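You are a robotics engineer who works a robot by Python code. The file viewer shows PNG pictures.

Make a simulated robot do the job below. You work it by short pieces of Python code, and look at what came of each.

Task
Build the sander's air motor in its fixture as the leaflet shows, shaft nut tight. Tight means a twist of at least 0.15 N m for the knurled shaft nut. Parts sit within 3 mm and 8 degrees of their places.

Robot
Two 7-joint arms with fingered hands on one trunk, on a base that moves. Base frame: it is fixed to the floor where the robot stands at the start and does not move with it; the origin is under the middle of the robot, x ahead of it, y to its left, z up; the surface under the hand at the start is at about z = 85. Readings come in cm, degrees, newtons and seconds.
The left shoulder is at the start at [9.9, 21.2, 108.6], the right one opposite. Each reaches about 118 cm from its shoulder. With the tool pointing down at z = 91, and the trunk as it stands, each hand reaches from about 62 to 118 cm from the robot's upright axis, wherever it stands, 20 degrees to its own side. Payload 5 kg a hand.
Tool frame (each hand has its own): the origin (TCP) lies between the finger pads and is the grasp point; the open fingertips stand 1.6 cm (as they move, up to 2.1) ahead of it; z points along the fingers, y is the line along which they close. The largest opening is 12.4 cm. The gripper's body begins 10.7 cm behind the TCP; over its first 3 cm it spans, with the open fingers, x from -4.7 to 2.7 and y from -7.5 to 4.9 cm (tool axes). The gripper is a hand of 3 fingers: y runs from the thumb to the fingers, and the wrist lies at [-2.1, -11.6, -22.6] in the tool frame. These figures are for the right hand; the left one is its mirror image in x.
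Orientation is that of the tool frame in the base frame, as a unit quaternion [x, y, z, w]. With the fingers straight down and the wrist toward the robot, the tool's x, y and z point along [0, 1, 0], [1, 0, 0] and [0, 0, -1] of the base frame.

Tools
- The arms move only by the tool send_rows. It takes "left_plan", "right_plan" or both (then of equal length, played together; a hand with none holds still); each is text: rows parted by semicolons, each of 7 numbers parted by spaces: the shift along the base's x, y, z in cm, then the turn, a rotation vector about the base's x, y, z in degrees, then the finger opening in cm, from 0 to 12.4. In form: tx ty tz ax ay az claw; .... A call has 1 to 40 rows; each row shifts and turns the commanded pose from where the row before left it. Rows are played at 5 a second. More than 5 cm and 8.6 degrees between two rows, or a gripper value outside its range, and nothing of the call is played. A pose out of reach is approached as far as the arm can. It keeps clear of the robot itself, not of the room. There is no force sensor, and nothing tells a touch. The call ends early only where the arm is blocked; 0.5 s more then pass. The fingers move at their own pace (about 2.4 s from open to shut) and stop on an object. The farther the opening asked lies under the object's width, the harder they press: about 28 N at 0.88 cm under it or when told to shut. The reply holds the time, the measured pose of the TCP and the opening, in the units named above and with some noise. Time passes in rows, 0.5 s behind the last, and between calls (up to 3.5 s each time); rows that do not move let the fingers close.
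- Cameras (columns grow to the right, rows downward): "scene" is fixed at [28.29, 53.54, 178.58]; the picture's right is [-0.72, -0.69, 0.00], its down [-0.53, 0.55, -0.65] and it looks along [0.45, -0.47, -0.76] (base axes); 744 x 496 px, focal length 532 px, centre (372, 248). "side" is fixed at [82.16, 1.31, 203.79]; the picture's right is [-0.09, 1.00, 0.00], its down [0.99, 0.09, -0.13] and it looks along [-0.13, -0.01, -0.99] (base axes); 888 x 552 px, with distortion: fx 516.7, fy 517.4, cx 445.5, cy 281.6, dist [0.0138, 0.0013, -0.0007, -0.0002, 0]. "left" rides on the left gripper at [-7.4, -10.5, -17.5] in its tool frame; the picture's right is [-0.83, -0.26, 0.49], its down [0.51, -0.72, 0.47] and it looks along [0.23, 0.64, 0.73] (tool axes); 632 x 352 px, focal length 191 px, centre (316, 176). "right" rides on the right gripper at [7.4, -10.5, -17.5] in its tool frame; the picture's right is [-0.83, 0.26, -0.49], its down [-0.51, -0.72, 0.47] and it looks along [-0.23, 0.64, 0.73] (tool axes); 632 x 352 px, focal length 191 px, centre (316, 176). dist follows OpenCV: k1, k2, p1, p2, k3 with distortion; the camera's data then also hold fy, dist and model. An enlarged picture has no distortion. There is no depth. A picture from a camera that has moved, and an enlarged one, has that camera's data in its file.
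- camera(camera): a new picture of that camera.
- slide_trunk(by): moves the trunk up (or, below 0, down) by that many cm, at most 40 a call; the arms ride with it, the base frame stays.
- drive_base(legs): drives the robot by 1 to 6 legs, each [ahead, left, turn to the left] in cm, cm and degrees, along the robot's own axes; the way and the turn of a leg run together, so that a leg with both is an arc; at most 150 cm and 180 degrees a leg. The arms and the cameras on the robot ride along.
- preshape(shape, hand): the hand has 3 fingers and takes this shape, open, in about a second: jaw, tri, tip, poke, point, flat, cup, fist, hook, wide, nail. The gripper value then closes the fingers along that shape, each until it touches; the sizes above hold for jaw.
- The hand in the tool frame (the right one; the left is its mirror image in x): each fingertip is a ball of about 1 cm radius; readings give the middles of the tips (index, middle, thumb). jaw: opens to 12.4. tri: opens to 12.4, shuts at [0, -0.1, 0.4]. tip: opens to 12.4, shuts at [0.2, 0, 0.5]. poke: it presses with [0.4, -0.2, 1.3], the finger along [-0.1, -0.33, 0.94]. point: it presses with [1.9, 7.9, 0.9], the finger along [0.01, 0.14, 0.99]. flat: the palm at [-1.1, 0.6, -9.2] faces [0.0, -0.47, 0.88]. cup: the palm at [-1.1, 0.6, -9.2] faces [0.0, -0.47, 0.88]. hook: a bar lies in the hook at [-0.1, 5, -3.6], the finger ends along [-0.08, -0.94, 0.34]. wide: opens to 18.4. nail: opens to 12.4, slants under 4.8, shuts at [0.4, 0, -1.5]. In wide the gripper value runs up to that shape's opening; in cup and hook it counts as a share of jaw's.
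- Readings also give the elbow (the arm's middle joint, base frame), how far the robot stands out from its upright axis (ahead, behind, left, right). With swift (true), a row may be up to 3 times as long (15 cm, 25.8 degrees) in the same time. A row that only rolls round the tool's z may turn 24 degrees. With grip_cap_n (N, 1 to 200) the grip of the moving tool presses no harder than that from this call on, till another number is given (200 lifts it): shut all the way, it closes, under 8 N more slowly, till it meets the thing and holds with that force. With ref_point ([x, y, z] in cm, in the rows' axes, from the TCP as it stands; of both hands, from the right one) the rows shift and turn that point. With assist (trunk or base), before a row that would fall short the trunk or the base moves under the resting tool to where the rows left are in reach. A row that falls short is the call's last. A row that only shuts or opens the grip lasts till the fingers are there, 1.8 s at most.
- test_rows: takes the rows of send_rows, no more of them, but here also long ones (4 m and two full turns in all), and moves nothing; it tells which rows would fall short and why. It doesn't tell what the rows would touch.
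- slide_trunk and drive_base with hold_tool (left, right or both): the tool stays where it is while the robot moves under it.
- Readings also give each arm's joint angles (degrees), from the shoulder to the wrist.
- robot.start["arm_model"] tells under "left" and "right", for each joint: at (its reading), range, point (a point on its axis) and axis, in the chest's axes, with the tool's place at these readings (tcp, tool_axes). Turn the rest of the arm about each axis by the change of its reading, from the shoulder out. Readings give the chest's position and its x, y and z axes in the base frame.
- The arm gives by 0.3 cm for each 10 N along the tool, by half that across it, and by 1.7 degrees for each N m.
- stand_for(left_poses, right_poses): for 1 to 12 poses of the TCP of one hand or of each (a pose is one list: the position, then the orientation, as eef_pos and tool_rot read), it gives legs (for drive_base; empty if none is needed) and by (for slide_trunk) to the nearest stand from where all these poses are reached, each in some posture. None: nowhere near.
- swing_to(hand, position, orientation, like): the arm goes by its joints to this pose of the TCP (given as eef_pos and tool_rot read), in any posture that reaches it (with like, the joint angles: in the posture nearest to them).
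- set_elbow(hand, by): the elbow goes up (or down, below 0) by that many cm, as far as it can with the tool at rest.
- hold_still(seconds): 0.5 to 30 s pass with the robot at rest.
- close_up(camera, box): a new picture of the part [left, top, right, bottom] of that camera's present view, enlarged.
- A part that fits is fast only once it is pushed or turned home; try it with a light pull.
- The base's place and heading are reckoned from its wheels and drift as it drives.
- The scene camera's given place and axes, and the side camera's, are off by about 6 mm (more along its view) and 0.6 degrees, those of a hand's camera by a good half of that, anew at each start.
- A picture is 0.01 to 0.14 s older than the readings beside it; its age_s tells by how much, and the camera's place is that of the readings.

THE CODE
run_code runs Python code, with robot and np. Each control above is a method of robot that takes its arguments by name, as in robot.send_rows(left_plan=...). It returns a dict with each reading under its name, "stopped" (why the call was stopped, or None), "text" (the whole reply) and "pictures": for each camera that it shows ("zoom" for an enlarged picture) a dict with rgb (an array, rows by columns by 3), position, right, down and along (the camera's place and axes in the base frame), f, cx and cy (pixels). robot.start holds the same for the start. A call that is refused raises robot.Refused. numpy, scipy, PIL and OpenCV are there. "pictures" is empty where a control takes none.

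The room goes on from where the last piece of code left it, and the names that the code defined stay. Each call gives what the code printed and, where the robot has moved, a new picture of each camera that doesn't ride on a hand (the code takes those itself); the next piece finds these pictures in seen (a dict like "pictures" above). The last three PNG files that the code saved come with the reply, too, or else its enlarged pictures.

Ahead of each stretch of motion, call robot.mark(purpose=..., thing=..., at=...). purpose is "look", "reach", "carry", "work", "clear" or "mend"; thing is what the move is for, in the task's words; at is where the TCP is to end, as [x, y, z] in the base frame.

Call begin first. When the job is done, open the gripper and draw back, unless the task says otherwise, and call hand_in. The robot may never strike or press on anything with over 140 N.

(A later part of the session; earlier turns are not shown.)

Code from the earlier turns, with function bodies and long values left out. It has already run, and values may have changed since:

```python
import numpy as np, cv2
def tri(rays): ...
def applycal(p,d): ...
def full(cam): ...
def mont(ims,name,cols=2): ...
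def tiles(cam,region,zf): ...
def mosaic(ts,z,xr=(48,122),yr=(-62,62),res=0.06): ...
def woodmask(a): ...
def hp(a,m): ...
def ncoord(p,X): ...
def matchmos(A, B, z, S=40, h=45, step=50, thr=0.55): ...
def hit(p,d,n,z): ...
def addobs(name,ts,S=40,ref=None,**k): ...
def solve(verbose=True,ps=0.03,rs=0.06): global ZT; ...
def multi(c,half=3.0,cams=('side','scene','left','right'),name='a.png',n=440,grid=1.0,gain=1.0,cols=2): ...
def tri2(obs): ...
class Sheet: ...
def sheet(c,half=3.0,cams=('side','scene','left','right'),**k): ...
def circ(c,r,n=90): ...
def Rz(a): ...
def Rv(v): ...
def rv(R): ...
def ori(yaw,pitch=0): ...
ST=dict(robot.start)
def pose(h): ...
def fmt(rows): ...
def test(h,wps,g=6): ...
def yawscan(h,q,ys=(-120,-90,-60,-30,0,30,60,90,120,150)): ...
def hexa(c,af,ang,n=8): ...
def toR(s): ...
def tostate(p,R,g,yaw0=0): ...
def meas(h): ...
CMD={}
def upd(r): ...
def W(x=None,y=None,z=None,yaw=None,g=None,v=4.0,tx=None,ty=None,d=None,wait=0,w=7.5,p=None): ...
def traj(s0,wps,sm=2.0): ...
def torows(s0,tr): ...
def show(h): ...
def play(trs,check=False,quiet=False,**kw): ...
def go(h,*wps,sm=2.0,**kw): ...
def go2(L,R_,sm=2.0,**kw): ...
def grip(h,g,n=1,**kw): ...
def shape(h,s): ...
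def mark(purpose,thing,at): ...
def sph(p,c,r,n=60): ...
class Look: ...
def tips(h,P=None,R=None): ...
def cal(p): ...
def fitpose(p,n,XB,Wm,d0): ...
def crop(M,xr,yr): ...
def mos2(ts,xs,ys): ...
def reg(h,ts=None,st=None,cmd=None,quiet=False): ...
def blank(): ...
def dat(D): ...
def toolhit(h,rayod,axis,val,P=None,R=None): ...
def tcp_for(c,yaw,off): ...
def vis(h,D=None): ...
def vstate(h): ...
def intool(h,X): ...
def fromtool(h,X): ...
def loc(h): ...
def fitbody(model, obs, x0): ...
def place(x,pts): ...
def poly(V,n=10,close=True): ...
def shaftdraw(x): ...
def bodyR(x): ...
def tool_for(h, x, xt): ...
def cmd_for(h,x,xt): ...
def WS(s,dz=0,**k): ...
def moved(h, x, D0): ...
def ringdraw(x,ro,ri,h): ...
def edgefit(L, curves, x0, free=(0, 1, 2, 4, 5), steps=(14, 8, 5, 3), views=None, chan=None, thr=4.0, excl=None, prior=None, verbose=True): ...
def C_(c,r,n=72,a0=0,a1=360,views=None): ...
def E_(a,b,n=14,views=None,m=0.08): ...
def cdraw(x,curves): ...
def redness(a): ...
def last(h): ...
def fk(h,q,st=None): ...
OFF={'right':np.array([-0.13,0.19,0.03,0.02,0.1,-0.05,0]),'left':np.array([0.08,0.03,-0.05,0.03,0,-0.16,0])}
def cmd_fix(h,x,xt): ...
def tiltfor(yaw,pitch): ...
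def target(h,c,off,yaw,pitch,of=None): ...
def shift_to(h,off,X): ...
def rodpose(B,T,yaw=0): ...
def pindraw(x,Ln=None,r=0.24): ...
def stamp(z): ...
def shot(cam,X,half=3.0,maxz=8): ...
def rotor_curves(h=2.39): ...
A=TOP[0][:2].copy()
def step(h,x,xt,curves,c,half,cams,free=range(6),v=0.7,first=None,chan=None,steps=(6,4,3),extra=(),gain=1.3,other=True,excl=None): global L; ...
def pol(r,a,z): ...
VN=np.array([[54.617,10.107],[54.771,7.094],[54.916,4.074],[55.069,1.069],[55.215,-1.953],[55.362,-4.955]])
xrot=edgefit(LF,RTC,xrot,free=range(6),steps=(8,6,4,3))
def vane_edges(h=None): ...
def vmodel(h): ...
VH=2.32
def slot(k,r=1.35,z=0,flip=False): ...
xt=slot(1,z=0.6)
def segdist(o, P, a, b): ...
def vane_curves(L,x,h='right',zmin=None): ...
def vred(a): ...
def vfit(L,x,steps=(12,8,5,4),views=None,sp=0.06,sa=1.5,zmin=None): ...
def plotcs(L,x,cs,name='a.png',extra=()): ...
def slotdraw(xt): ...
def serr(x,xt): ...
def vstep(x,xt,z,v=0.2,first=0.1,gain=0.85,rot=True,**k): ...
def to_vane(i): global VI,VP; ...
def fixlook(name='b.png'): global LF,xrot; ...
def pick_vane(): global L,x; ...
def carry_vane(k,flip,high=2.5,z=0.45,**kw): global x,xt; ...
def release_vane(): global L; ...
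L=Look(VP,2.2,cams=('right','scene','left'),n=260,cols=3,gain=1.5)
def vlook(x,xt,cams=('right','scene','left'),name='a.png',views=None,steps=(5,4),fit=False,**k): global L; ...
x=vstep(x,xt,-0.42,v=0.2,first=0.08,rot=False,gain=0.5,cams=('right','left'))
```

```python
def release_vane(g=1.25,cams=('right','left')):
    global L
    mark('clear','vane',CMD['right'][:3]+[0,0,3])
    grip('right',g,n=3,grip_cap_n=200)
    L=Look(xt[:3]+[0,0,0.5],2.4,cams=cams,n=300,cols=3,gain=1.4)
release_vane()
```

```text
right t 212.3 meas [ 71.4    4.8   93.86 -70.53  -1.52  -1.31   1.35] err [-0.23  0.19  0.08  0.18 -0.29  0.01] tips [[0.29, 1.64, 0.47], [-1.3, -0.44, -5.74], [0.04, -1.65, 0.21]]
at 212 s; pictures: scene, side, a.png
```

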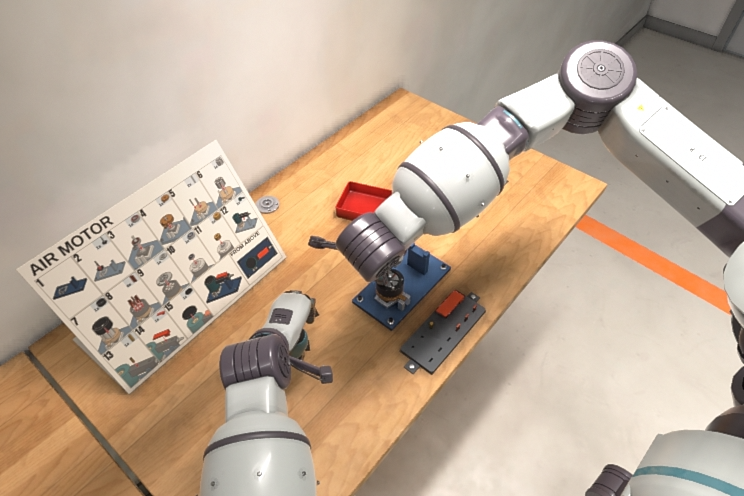

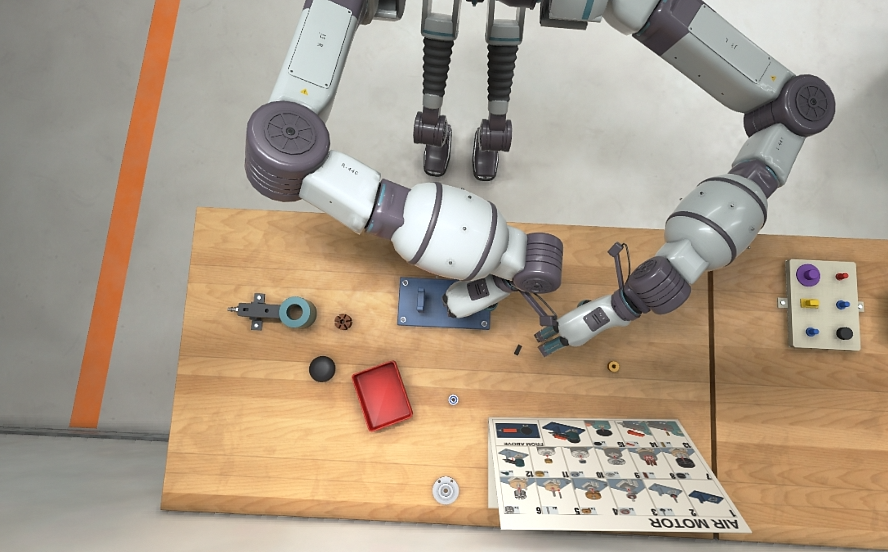

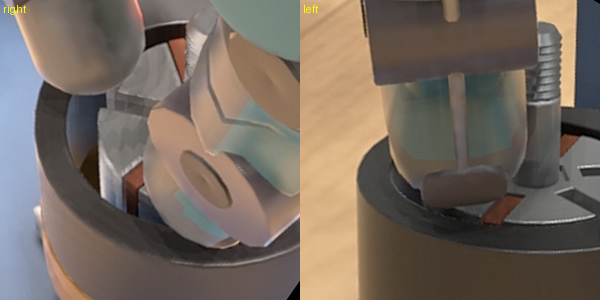

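```python
OFFK=np.array([-0.24,0.34,0.12,0.15,0.1,-0.1,0]);PINCH=np.array([0.04,0.14,1.0])
def to_vane(i):
    global VI,VP
    VI=i;VP=np.r_[VN[i],86.95]
    s=target('right',VP,PINCH,-7.5,-4.0,OFFK);mark('reach','vane',s)
    c=CMD['right'];m=c+0.4*(s-c)
    go('right',W(d=[0,0,3.2],v=1.5),W(m[0],m[1],96.9,yaw=m[3],g=1.5,v=3),WS(s,2.8,v=3),WS(s,0.1,v=0.8),check=True,quiet=True)
    loc('right');reg('left',quiet=True);print('shift',shift_to('right',PINCH,VP),ST['right_elbow'])
to_vane(3);fixlook()
L=Look(VP,2.2,cams=('right','scene'),n=260,cols=3,gain=1.5)
```

```text
right n 122 vis [54.97  0.97 87.99 -7.64 -0.61 -4.17] vis-cmd [-0.12  0.25  0.07  0.01  0.01 -0.3 ] vis-read [-0.14  0.18 -0.13 -0.01  0.15  0.01]
shift [-0.12   0.088 -0.052] [51.22, -37.23, 130.48]
fit [70.765  4.336 89.048 31.92  -0.634 -0.242] inliers {0: '120/125', 1: '100/100', 2: '92/99'}
at 216 s; pictures: scene, side, b.png, a.png
```

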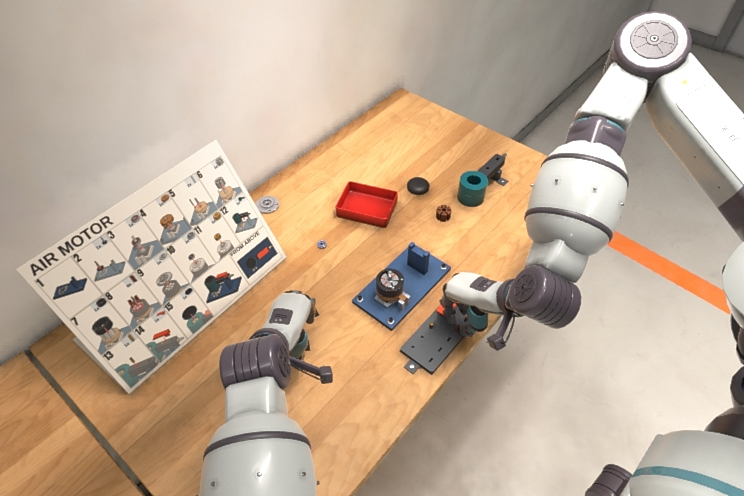

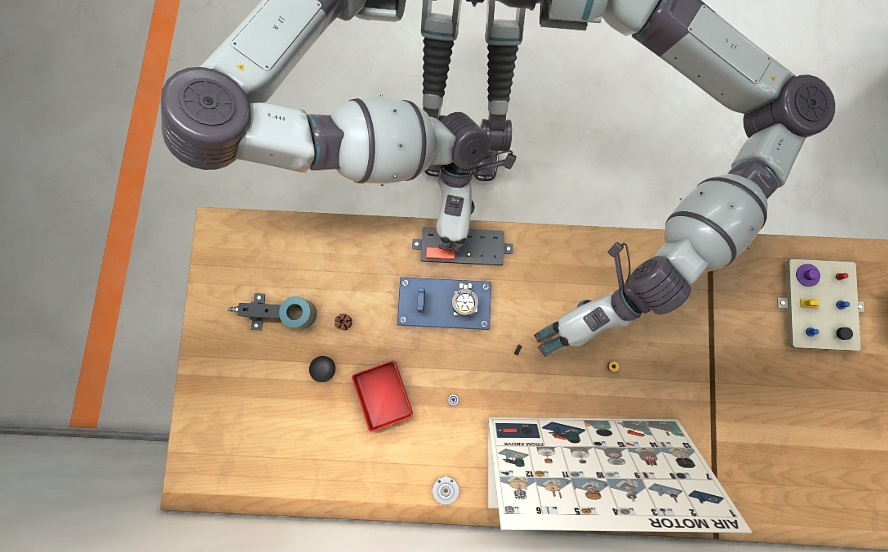

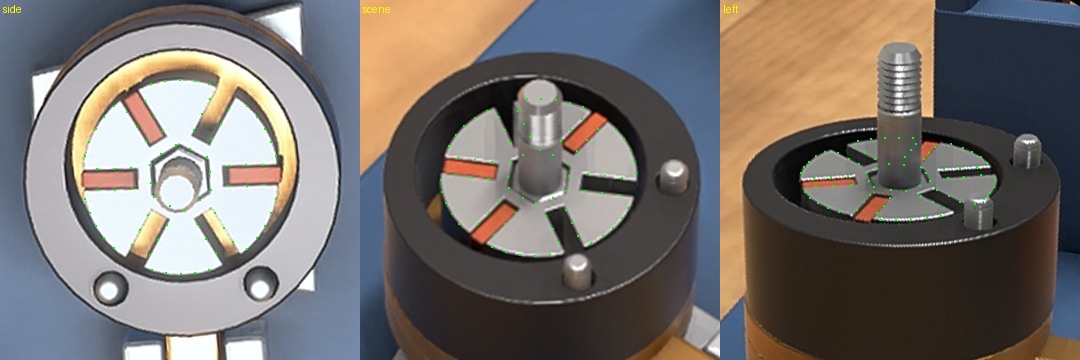

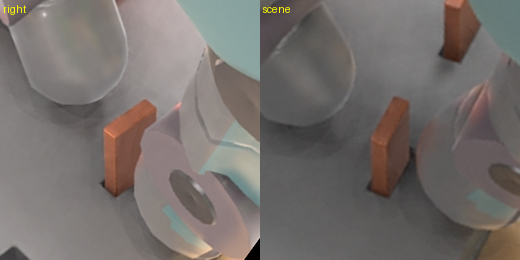

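```python
def pick_vane(d2=(0.3,0.5,1.2)):
    global x,L
    d=shift_to('right',PINCH,VP)
    go('right',W(d=d*[0.9,0.9,1],g=0.8,v=0.3),sm=1,quiet=True,grip_cap_n=7)
    grip('right',0,n=3,grip_cap_n=7,quiet=True)
    loc('right');tz=intool('right',np.r_[VN[VI],87.25]);print('top in tool',tz,ST['right_fingertips'])
    mark('carry','vane',[A[0],A[1],94])
    go('right',W(d=[0,0,1.2],v=0.4),W(d=d2,v=1.0),quiet=True)
    loc('right');reg('left',quiet=True)
    T=fromtool('right',[tz[0],0.12,tz[2]-0.05]);B=fromtool('right',[tz[0]-0.03,-0.05,tz[2]-0.05+VH]);x=rodpose(B,T,vstate('right')[3]+101.5)
    L=Look(place(x,[0,0,1.0])[0],1.8,cams=('right','scene','left'),n=360,cols=3,gain=1.4,name=None)
    x,cs=vfit(L,x,steps=(16,12,8,5,4),sp=0.12,sa=3);plotcs(L,x,cs);print(intool('right',place(x,[[0,0,0],[0,0,VH]])),x[3]-vstate('right')[3])
pick_vane()
```

```text
right n 126 vis [54.89  1.03 87.92 -7.64 -0.6  -4.16] vis-cmd [-0.1   0.24  0.06  0.01  0.02 -0.3 ] vis-read [-0.03 -0.03 -0.03  0.15  0.08 -0.06]
top in tool [0.059 0.12  0.683] [[0.42, 0.86, 0.47], [-1.29, -0.53, -6.75], [0.05, -0.83, 0.38]]
right n 147 vis [55.23  1.59 90.21 -7.68 -0.6  -4.15] vis-cmd [-0.06  0.3  -0.05 -0.03  0.02 -0.29] vis-read [-0.08  0.11  0.01  0.11  0.08 -0.06]
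fit [55.463  1.665 87.313 94.21  -0.088  2.846] inliers {0: '19/19', 1: '20/20', 2: '39/41'}
[[0.104 0.006 2.906]
 [0.121 0.289 0.604]] 101.88751221423487
at 221 s; pictures: scene, side, a.png
```

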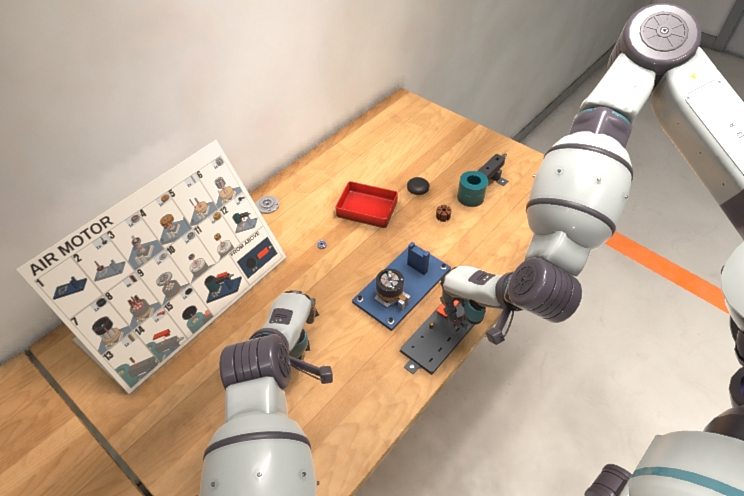

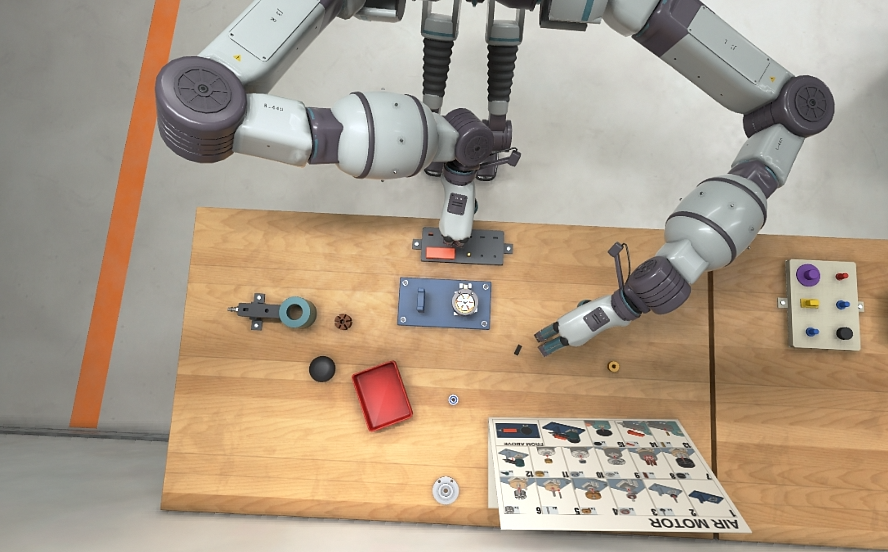

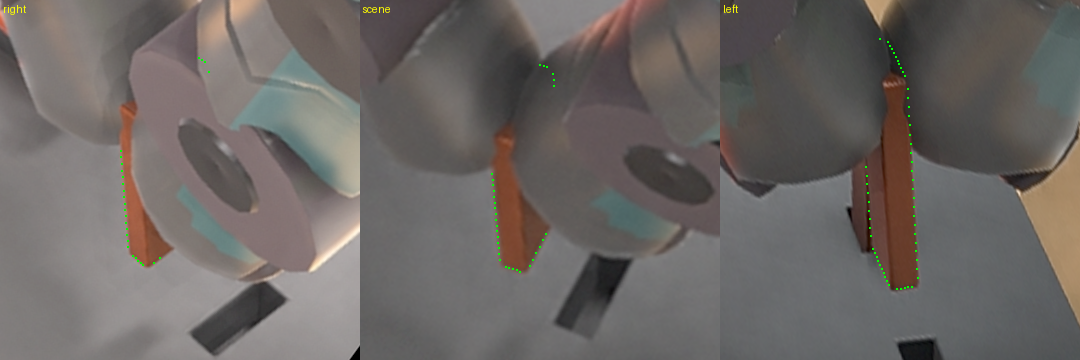

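```python
OFF['right']=np.array([0.2,0.48,0.1,0.15,-0.29,-0.1,0])
carry_vane(3,True,z=0.4,cams=('right','left'))
```

```text
cmd [ 69.167   3.464  94.621 -70.136  -6.147  -2.699   0.   ]
right n 168 vis [ 69.44   3.96  94.8  -69.9   -6.03  -2.89] vis-cmd [ 0.28  0.49  0.18  0.24  0.11 -0.19] vis-read [ 0.28  0.31 -0.03  0.03 -0.12 -0.1 ]
pred [ 0.087 -0.013  0.474  0.105  0.4   -0.082] [53.19, -23.7, 133.44] [146.5, 6.8, -116.3, 99.3, -88.2, 104.1, -25.8]
err radial,across,z,yaw,tx,ty [ 0.087 -0.013  0.474  0.105  0.4   -0.082] height 0.474
at 224 s; pictures: scene, side, a.png
```

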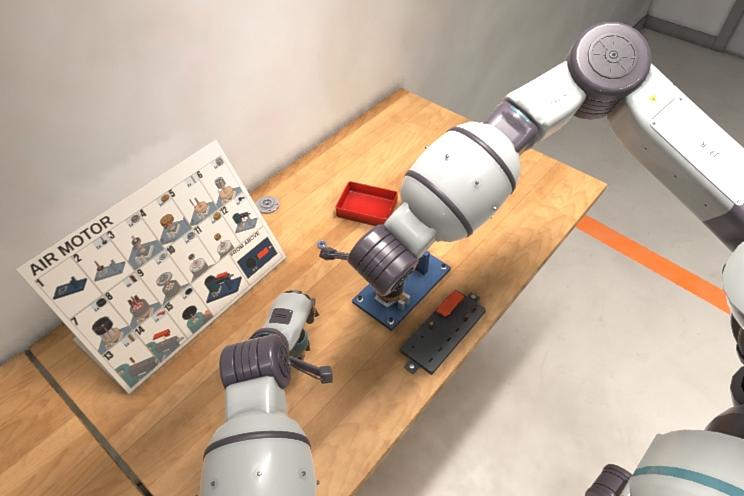

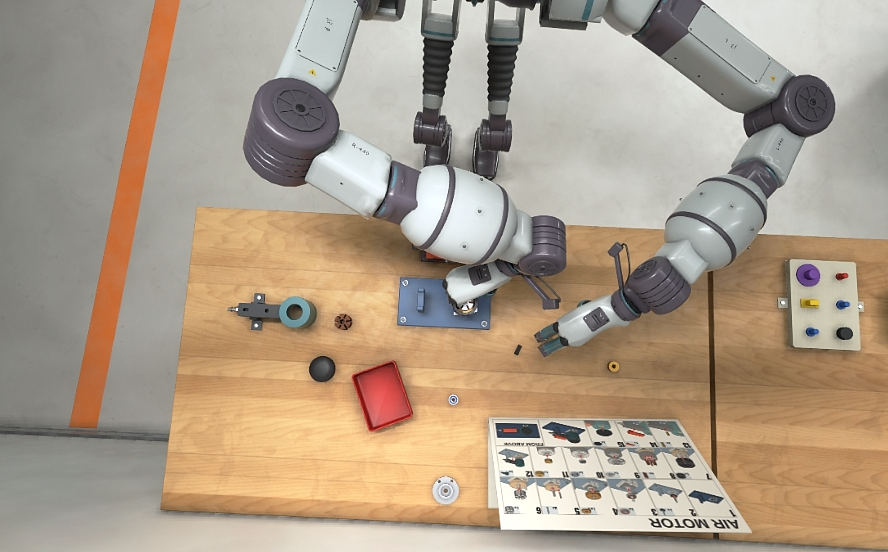

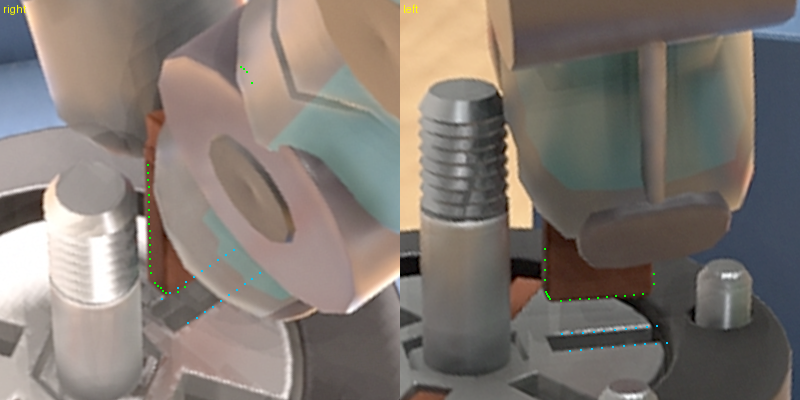

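```python
x=vstep(x,xt,-0.38,v=0.2,first=0.25,rot=False,gain=0.9,cams=('right','left'))
```

```text
right n 168 vis [ 69.29   3.93  93.88 -69.88  -6.03  -2.92] vis-cmd [ 0.2   0.49  0.11  0.26  0.12 -0.22] vis-read [ 0.28  0.4  -0.02  0.05 -0.12 -0.13]
pred [-0.058  0.04  -0.441  0.124  0.401 -0.107]
err radial,across,z,yaw,tx,ty [-0.058  0.04  -0.441  0.124  0.401 -0.107] height -0.441
at 225 s; pictures: scene, side, a.png
```

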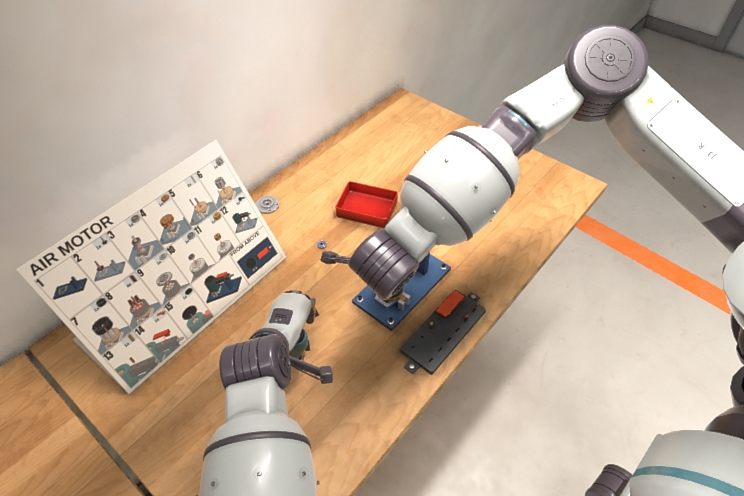

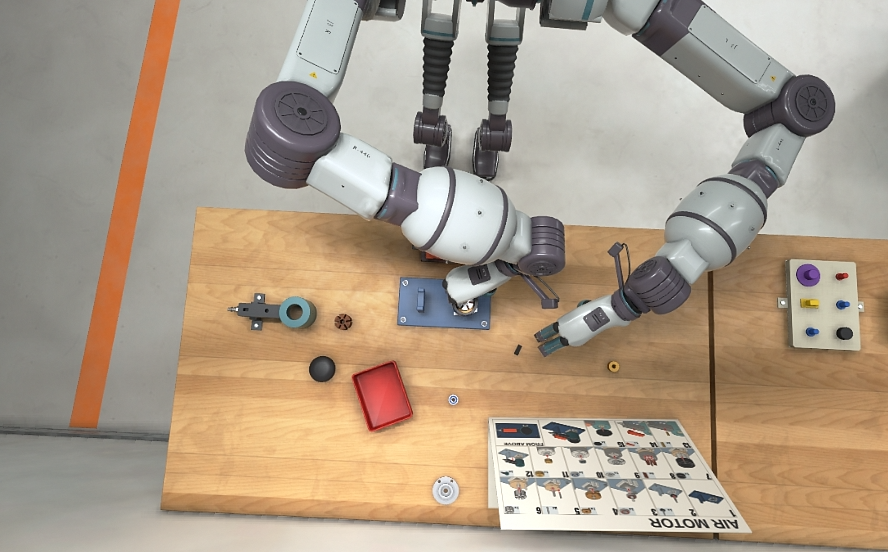

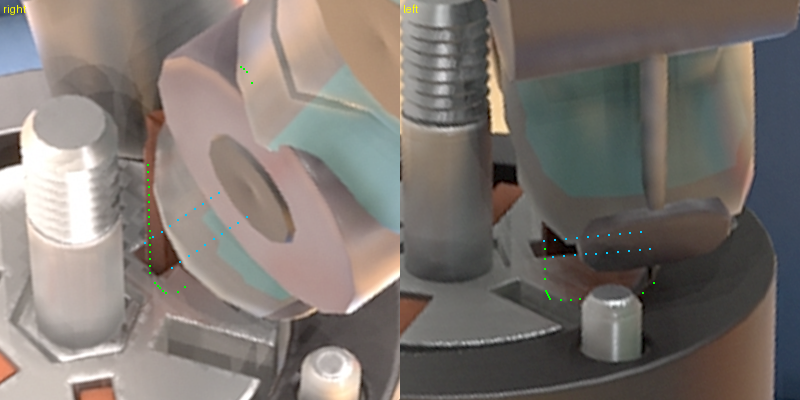

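```python
mark('clear','vane',CMD['right'][:3]+[0,0,3])
go('right',W(d=[0,0,0.14],g=1.2,wait=3),sm=0.5,grip_cap_n=200)
L=Look(xt[:3]+[0,0,0.5],2.4,cams=('right','left'),n=300,cols=3,gain=1.4)
```

```text
right t 227.3 meas [ 68.95   3.63  94.12 -69.92  -5.91  -2.79   1.43] err [-0.14  0.2   0.21  0.21  0.24 -0.09] tips [[0.27, 1.46, 0.5], [-1.29, -0.39, -5.79], [0.09, -1.58, 0.29]]
at 227 s; pictures: scene, side, a.png
```

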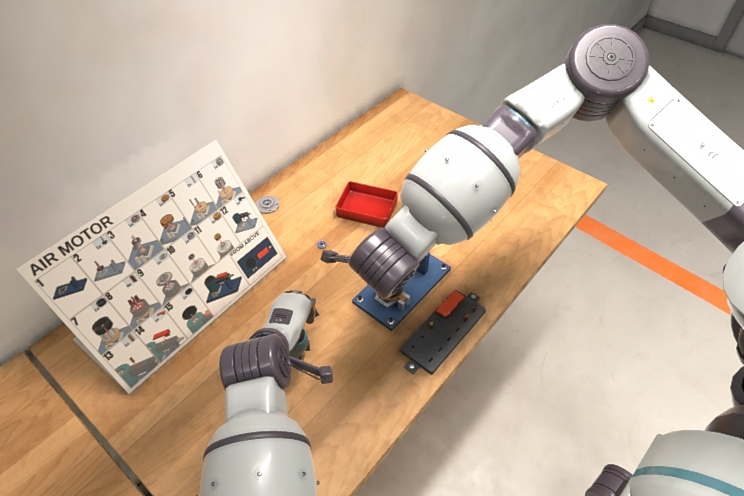

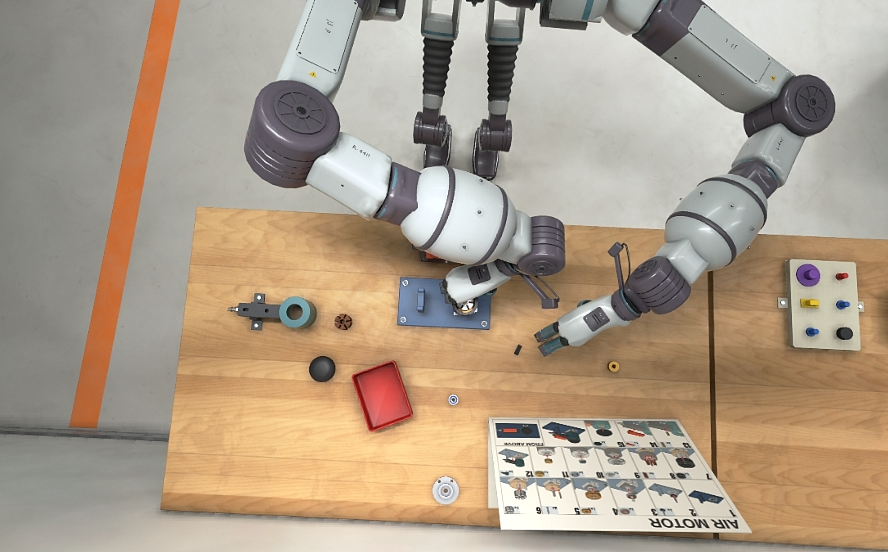

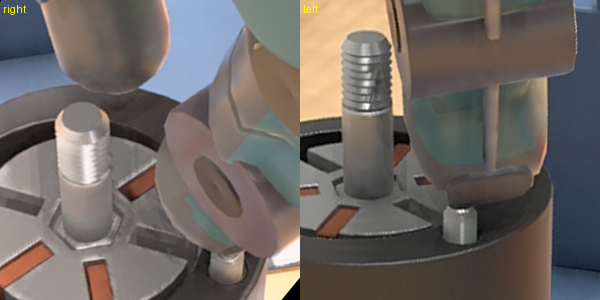

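```python
OFFK=np.array([-0.14,0.26,0.06,0.05,0.05,-0.2,0])
to_vane(4);fixlook();print(ST['right_joint angles'])
L=Look(VP,2.2,cams=('right','scene'),n=260,cols=3,gain=1.5)
```

```text
right n 105 vis [55.01 -1.97 88.15 -7.58 -0.46 -3.77] vis-cmd [-0.13  0.25  0.18 -0.03  0.11 -0.  ] vis-read [-0.01  0.23 -0.16 -0.03  0.11 -0.07]
shift [-0.009  0.007 -0.215] [49.9, -40.82, 130.53]
fit [70.768  4.343 89.047 31.857 -0.483 -0.363] inliers {0: '118/122', 1: '105/105', 2: '104/107'}
[144.9, 28.0, -120.9, 139.7, -128.6, 83.6, -54.3]
at 231 s; pictures: scene, side, b.png, a.png
```

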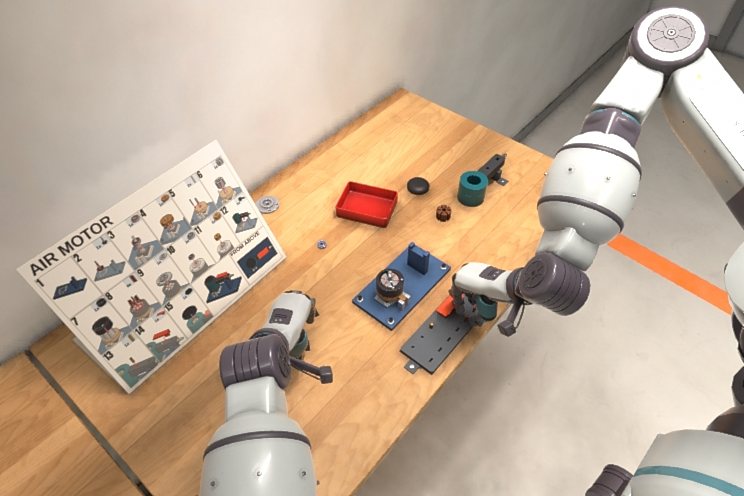

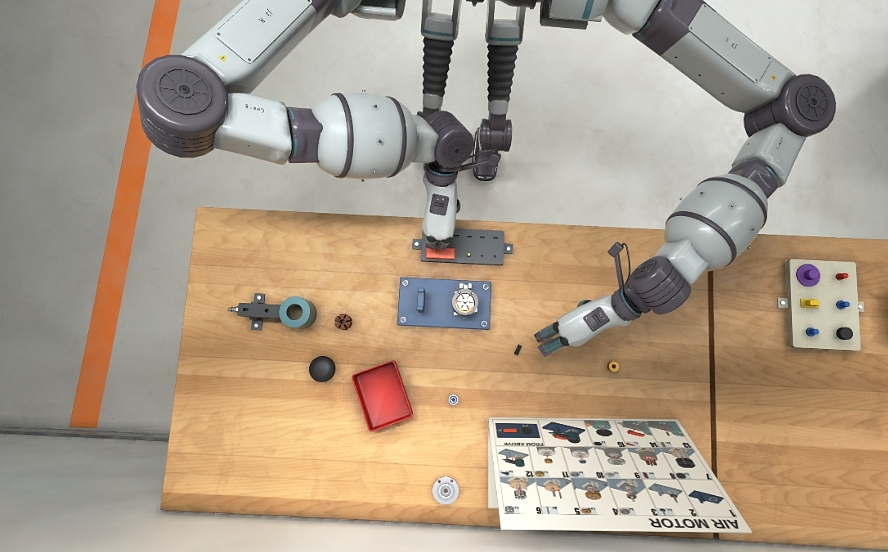

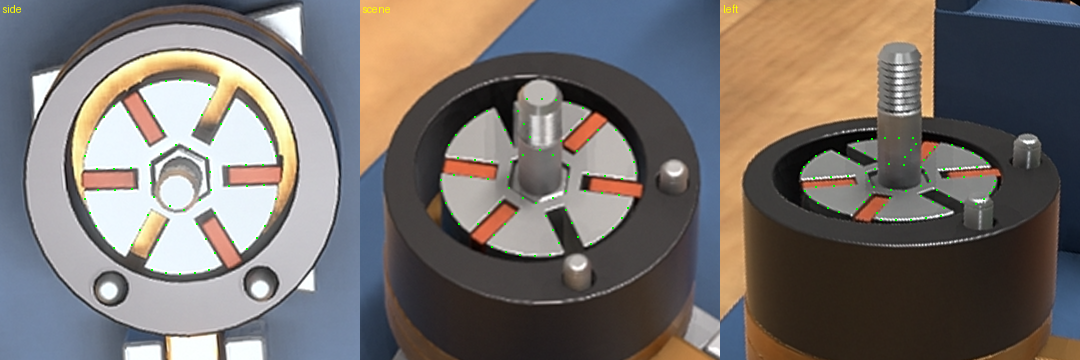

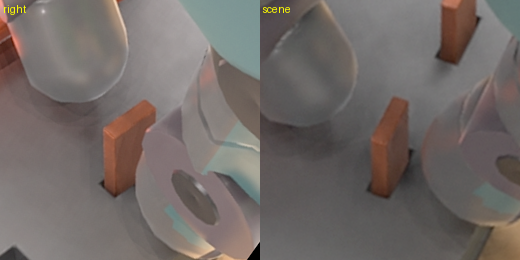

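```python
pick_vane((0.3,0.8,1.2))
print(test('right',[([63,1,97],ori(21,-6)),([71.8,3.7,97],ori(50,-6)),([71.8,3.7,94],ori(50,-6))])['text'][:300])
```

```text
right n 104 vis [55.09 -2.06 87.92 -7.59 -0.46 -3.79] vis-cmd [-0.05  0.16  0.16 -0.04  0.12 -0.02] vis-read [-0.    0.15 -0.07 -0.05  0.11 -0.09]
top in tool [0.119 0.068 0.676] [[0.26, 0.76, 0.5], [-1.31, -0.48, -6.54], [0.01, -1.0, 0.33]]
right n 127 vis [55.37 -1.22 90.24 -7.62 -0.47 -3.79] vis-cmd [-0.07  0.2   0.08 -0.07  0.1  -0.03] vis-read [-0.09  0.1  -0.09 -0.08  0.09 -0.1 ]
fit [ 55.599  -1.063  87.424 100.921   0.77    1.249] inliers {0: '22/22', 1: '21/22', 2: '27/31'}
[[0.184 0.022 2.826]
 [0.162 0.231 0.516]] 108.53957809102809
every row is in reach
right fingertips at the last pose, as now bent (base frame): [[72.0, 4.6, 93.5], [72.0, 2.1, 101.0], [71.1, 3.0, 93.5]]
at 235 s; pictures: scene, side, a.png
```

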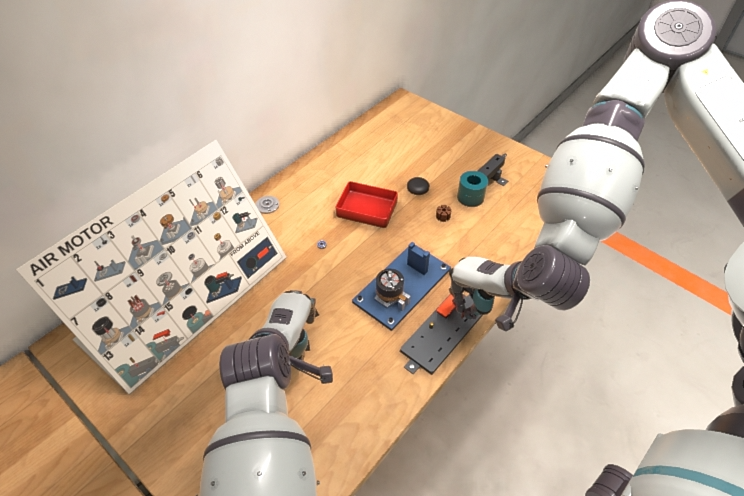

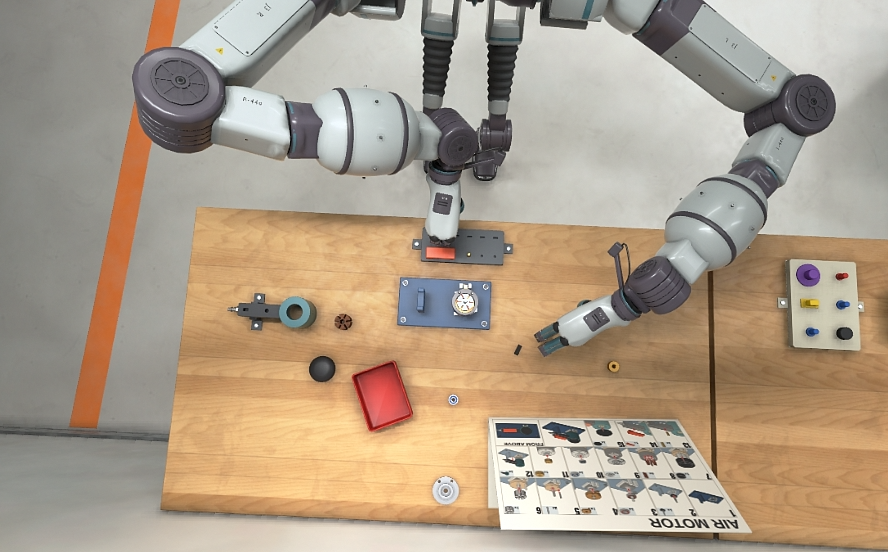

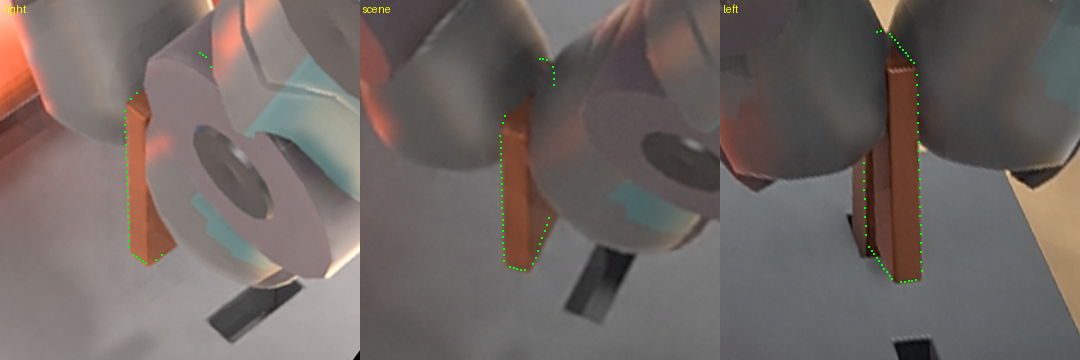

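```python
x[3]=94.3;x0=x.copy()
for S_ in(8,5,4):
    cs=vane_curves(L,x)
    x=edgefit(L,cs,x,free=range(6),steps=(S_,),chan=vred,thr=7,excl=lambda k,u,v:(k==2 and u<884-720) or v<100,prior=lambda y:np.r_[(y[:3]-x0[:3])/.12,(y[3:]-x0[3:])/3]*0.7)
plotcs(L,x,cs);print(intool('right',place(x,[[0,0,0],[0,0,VH]])),x[3]-vstate('right')[3])
```

```text
fit [55.563 -1.06  87.429 95.237  1.138  1.372] inliers {0: '17/18', 1: '10/10', 2: '12/12'}
fit [55.56  -1.063 87.428 94.956  1.041  1.354] inliers {0: '21/23', 1: '22/22', 2: '23/25'}
fit [55.56  -1.065 87.428 94.918  0.84   1.248] inliers {0: '19/22', 1: '19/19', 2: '22/23'}
[[ 0.177 -0.016  2.82 ]
 [ 0.152  0.193  0.51 ]] 102.53646398891343
at 235 s; pictures: a.png
```

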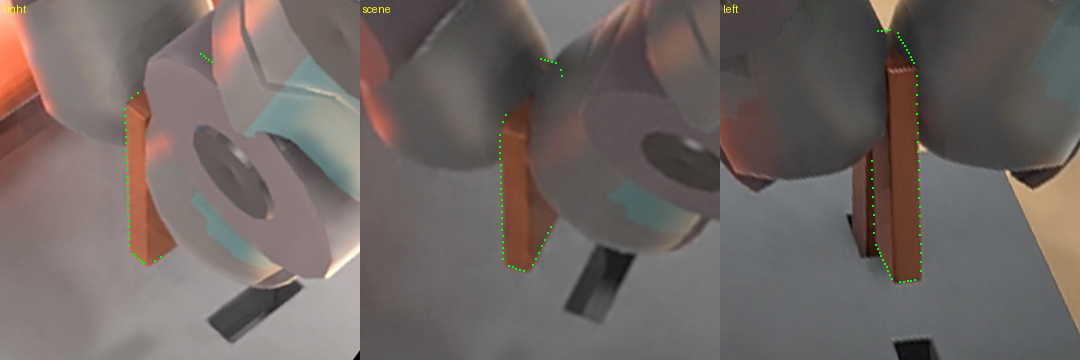

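```python
OFF['right']=np.array([-0.2,0.25,0.12,0.2,0.1,-0.05,0])
carry_vane(5,True,z=0.5,cams=('right','scene','left'))
```

```text
cmd [72.098  3.2   94.629 49.144  3.409 -3.801  0.   ]
right n 118 vis [71.74  3.35 94.72 49.18  3.79 -3.85] vis-cmd [-0.36  0.15  0.09  0.03  0.38 -0.05] vis-read [-0.07 -0.06 -0.06 -0.03  0.33  0.  ]
pred [ 0.101  0.153  0.47  -0.156  0.295  0.008] [46.84, -46.44, 129.77] [145.7, 35.6, -117.5, 112.4, -103.9, 33.5, -141.8]
err radial,across,z,yaw,tx,ty [ 0.101  0.153  0.47  -0.156  0.295  0.008] height 0.47
at 238 s; pictures: scene, side, a.png
```

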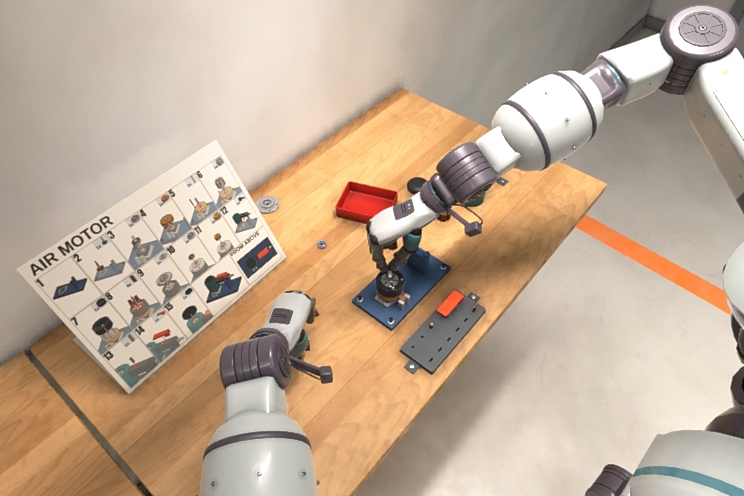

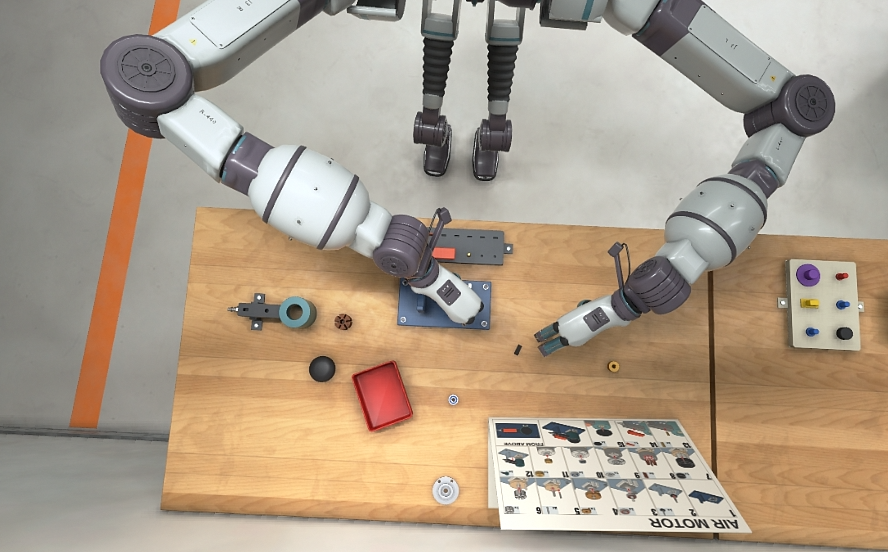

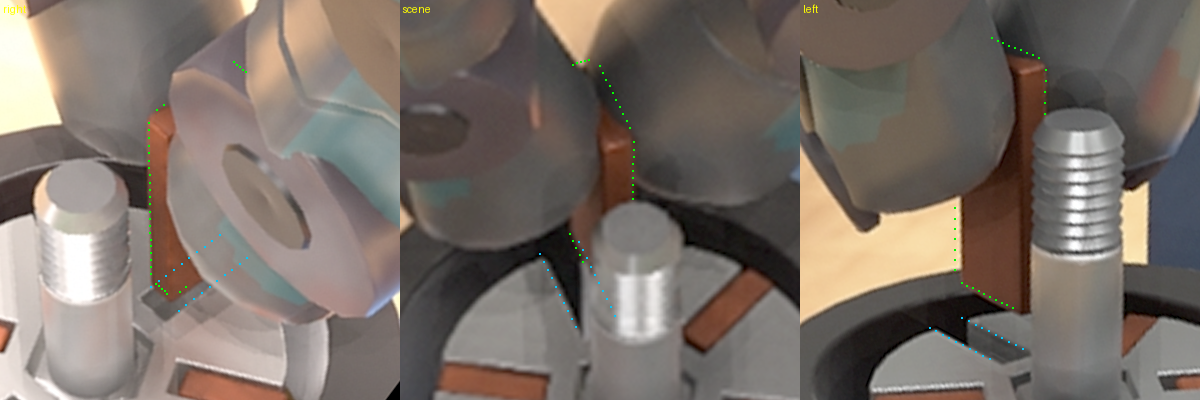

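```python
x=vlook(x,xt,fit=True,name='b.png',sp=0.04,sa=1.0)
x=vstep(x,xt,0.2,gain=0.95)
```

```text
fit [ 71.76    3.628  91.895 152.099  -0.449   0.214] inliers {0: '16/16', 1: '8/12', 2: '11/11'}
err radial,across,z,yaw,tx,ty [ 0.115  0.172  0.458  0.242 -0.449  0.214] height 0.458
right n 120 vis [71.93  3.41 94.41 49.17  3.76 -3.85] vis-cmd [-0.33  0.14  0.04  0.28 -0.08  0.18] vis-read [-0.1   0.06 -0.02 -0.04  0.3   0.  ]
pred [-0.025  0.032  0.149  0.233 -0.48   0.212]
err radial,across,z,yaw,tx,ty [-0.025  0.032  0.149  0.233 -0.48   0.212] height 0.149
at 239 s; pictures: scene, side, b.png, a.png
```

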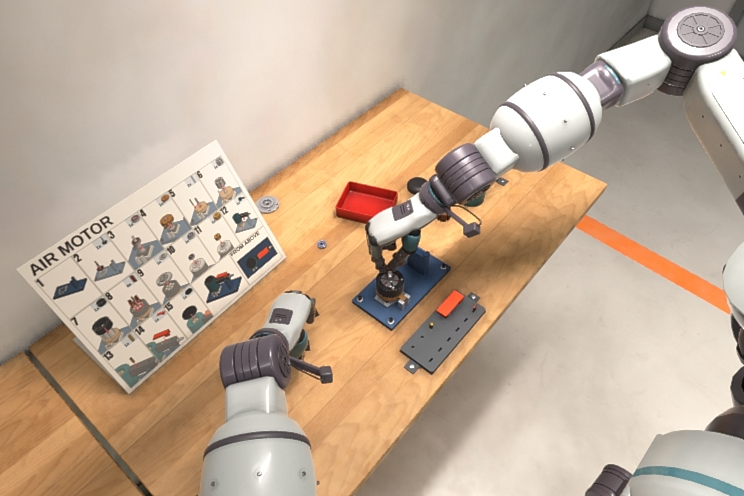

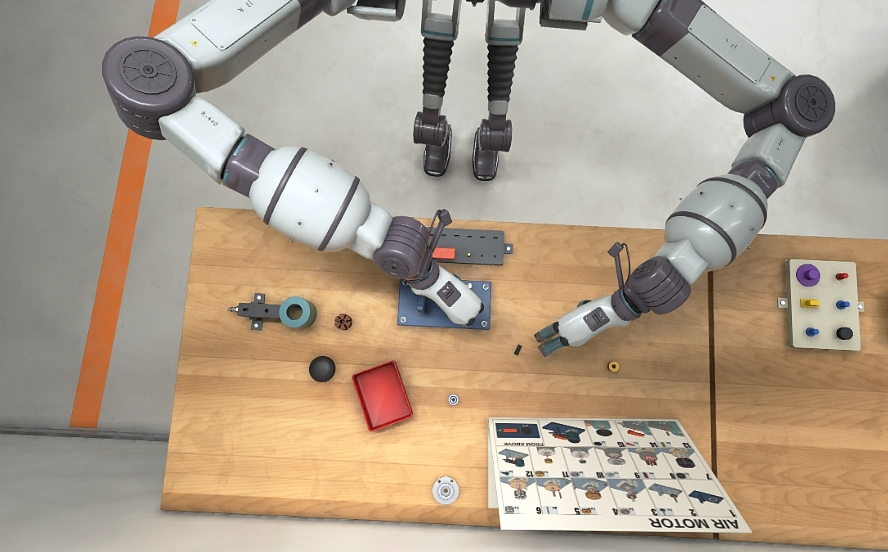

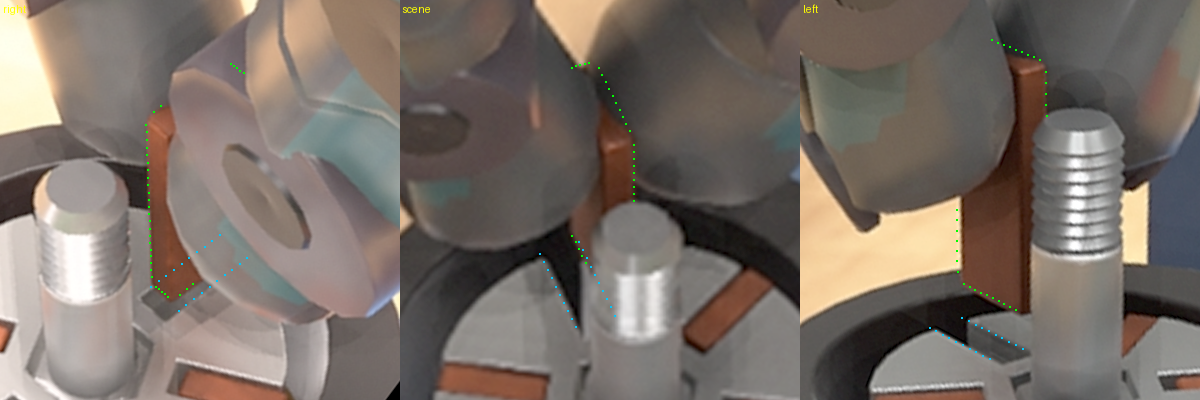

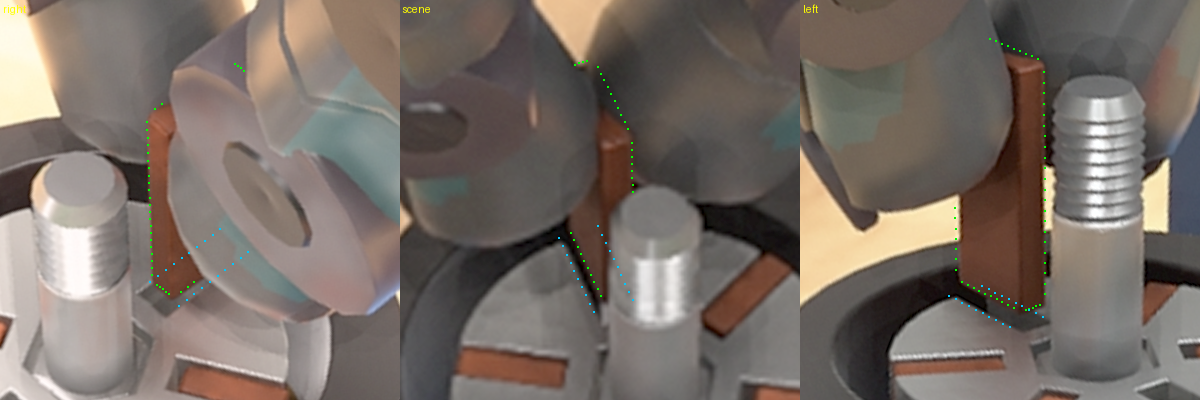

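```python
x=vstep(x,xt,-0.42,v=0.2,first=0.1,rot=False,gain=0.7)
```

```text
right n 124 vis [72.05  3.42 93.84 49.17  3.75 -3.83] vis-cmd [-0.2   0.13  0.04  0.27 -0.09  0.2 ] vis-read [-0.17 -0.03 -0.   -0.04  0.25 -0.08]
pred [-0.126 -0.04  -0.421  0.231 -0.492  0.239]
err radial,across,z,yaw,tx,ty [-0.126 -0.04  -0.421  0.231 -0.492  0.239] height -0.421
at 240 s; pictures: scene, side, a.png
```

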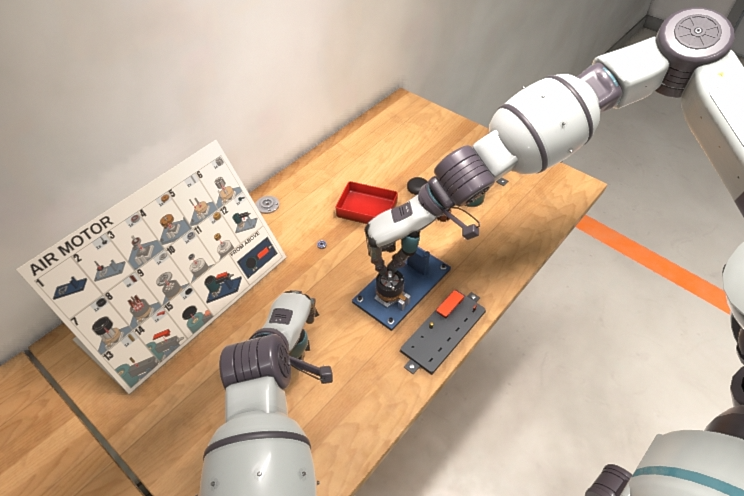

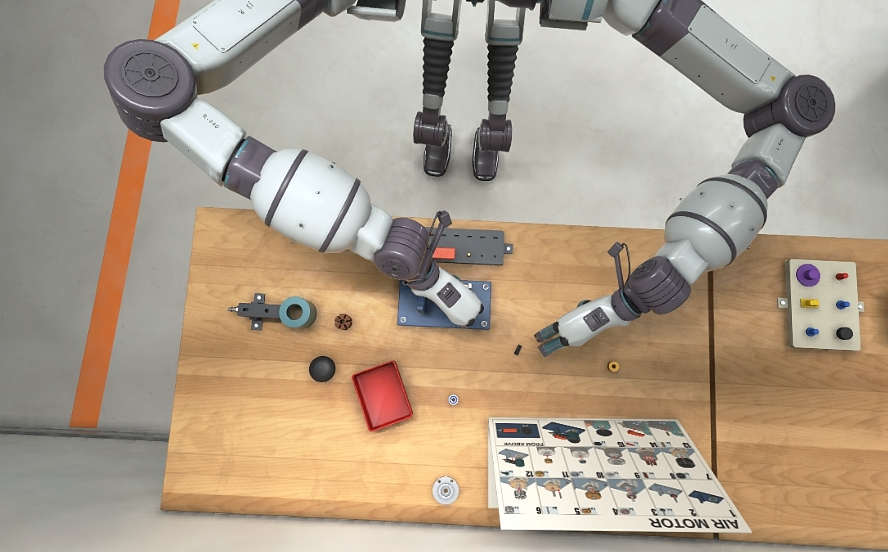

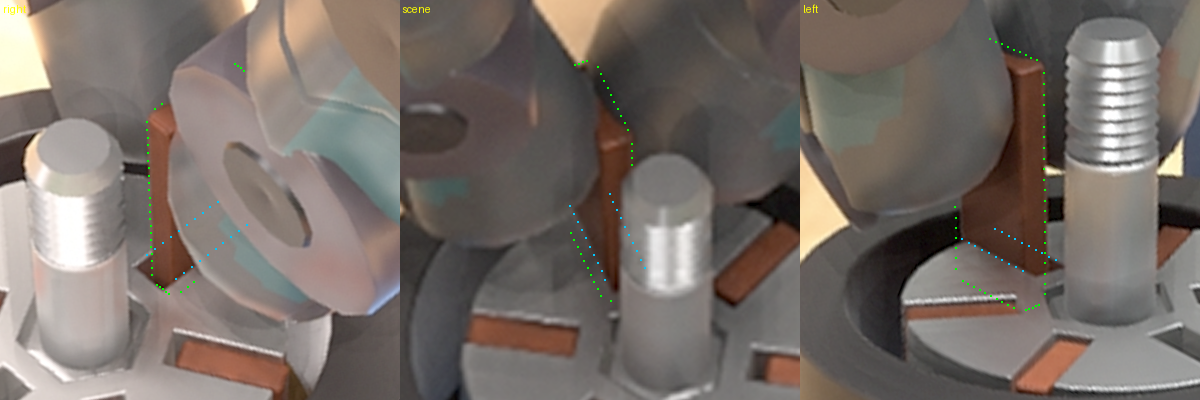

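```python
release_vane(1.25,cams=('right','scene','left'))
```

```text
right t 242.1 meas [72.21  3.44 93.86 49.21  3.46 -3.86  0.97] err [-0.05  0.14  0.06  0.32 -0.38  0.18] tips [[0.19, 1.61, 0.6], [-1.28, -0.58, -6.01], [0.05, -1.74, 0.37]]
at 242 s; pictures: scene, side, a.png
```

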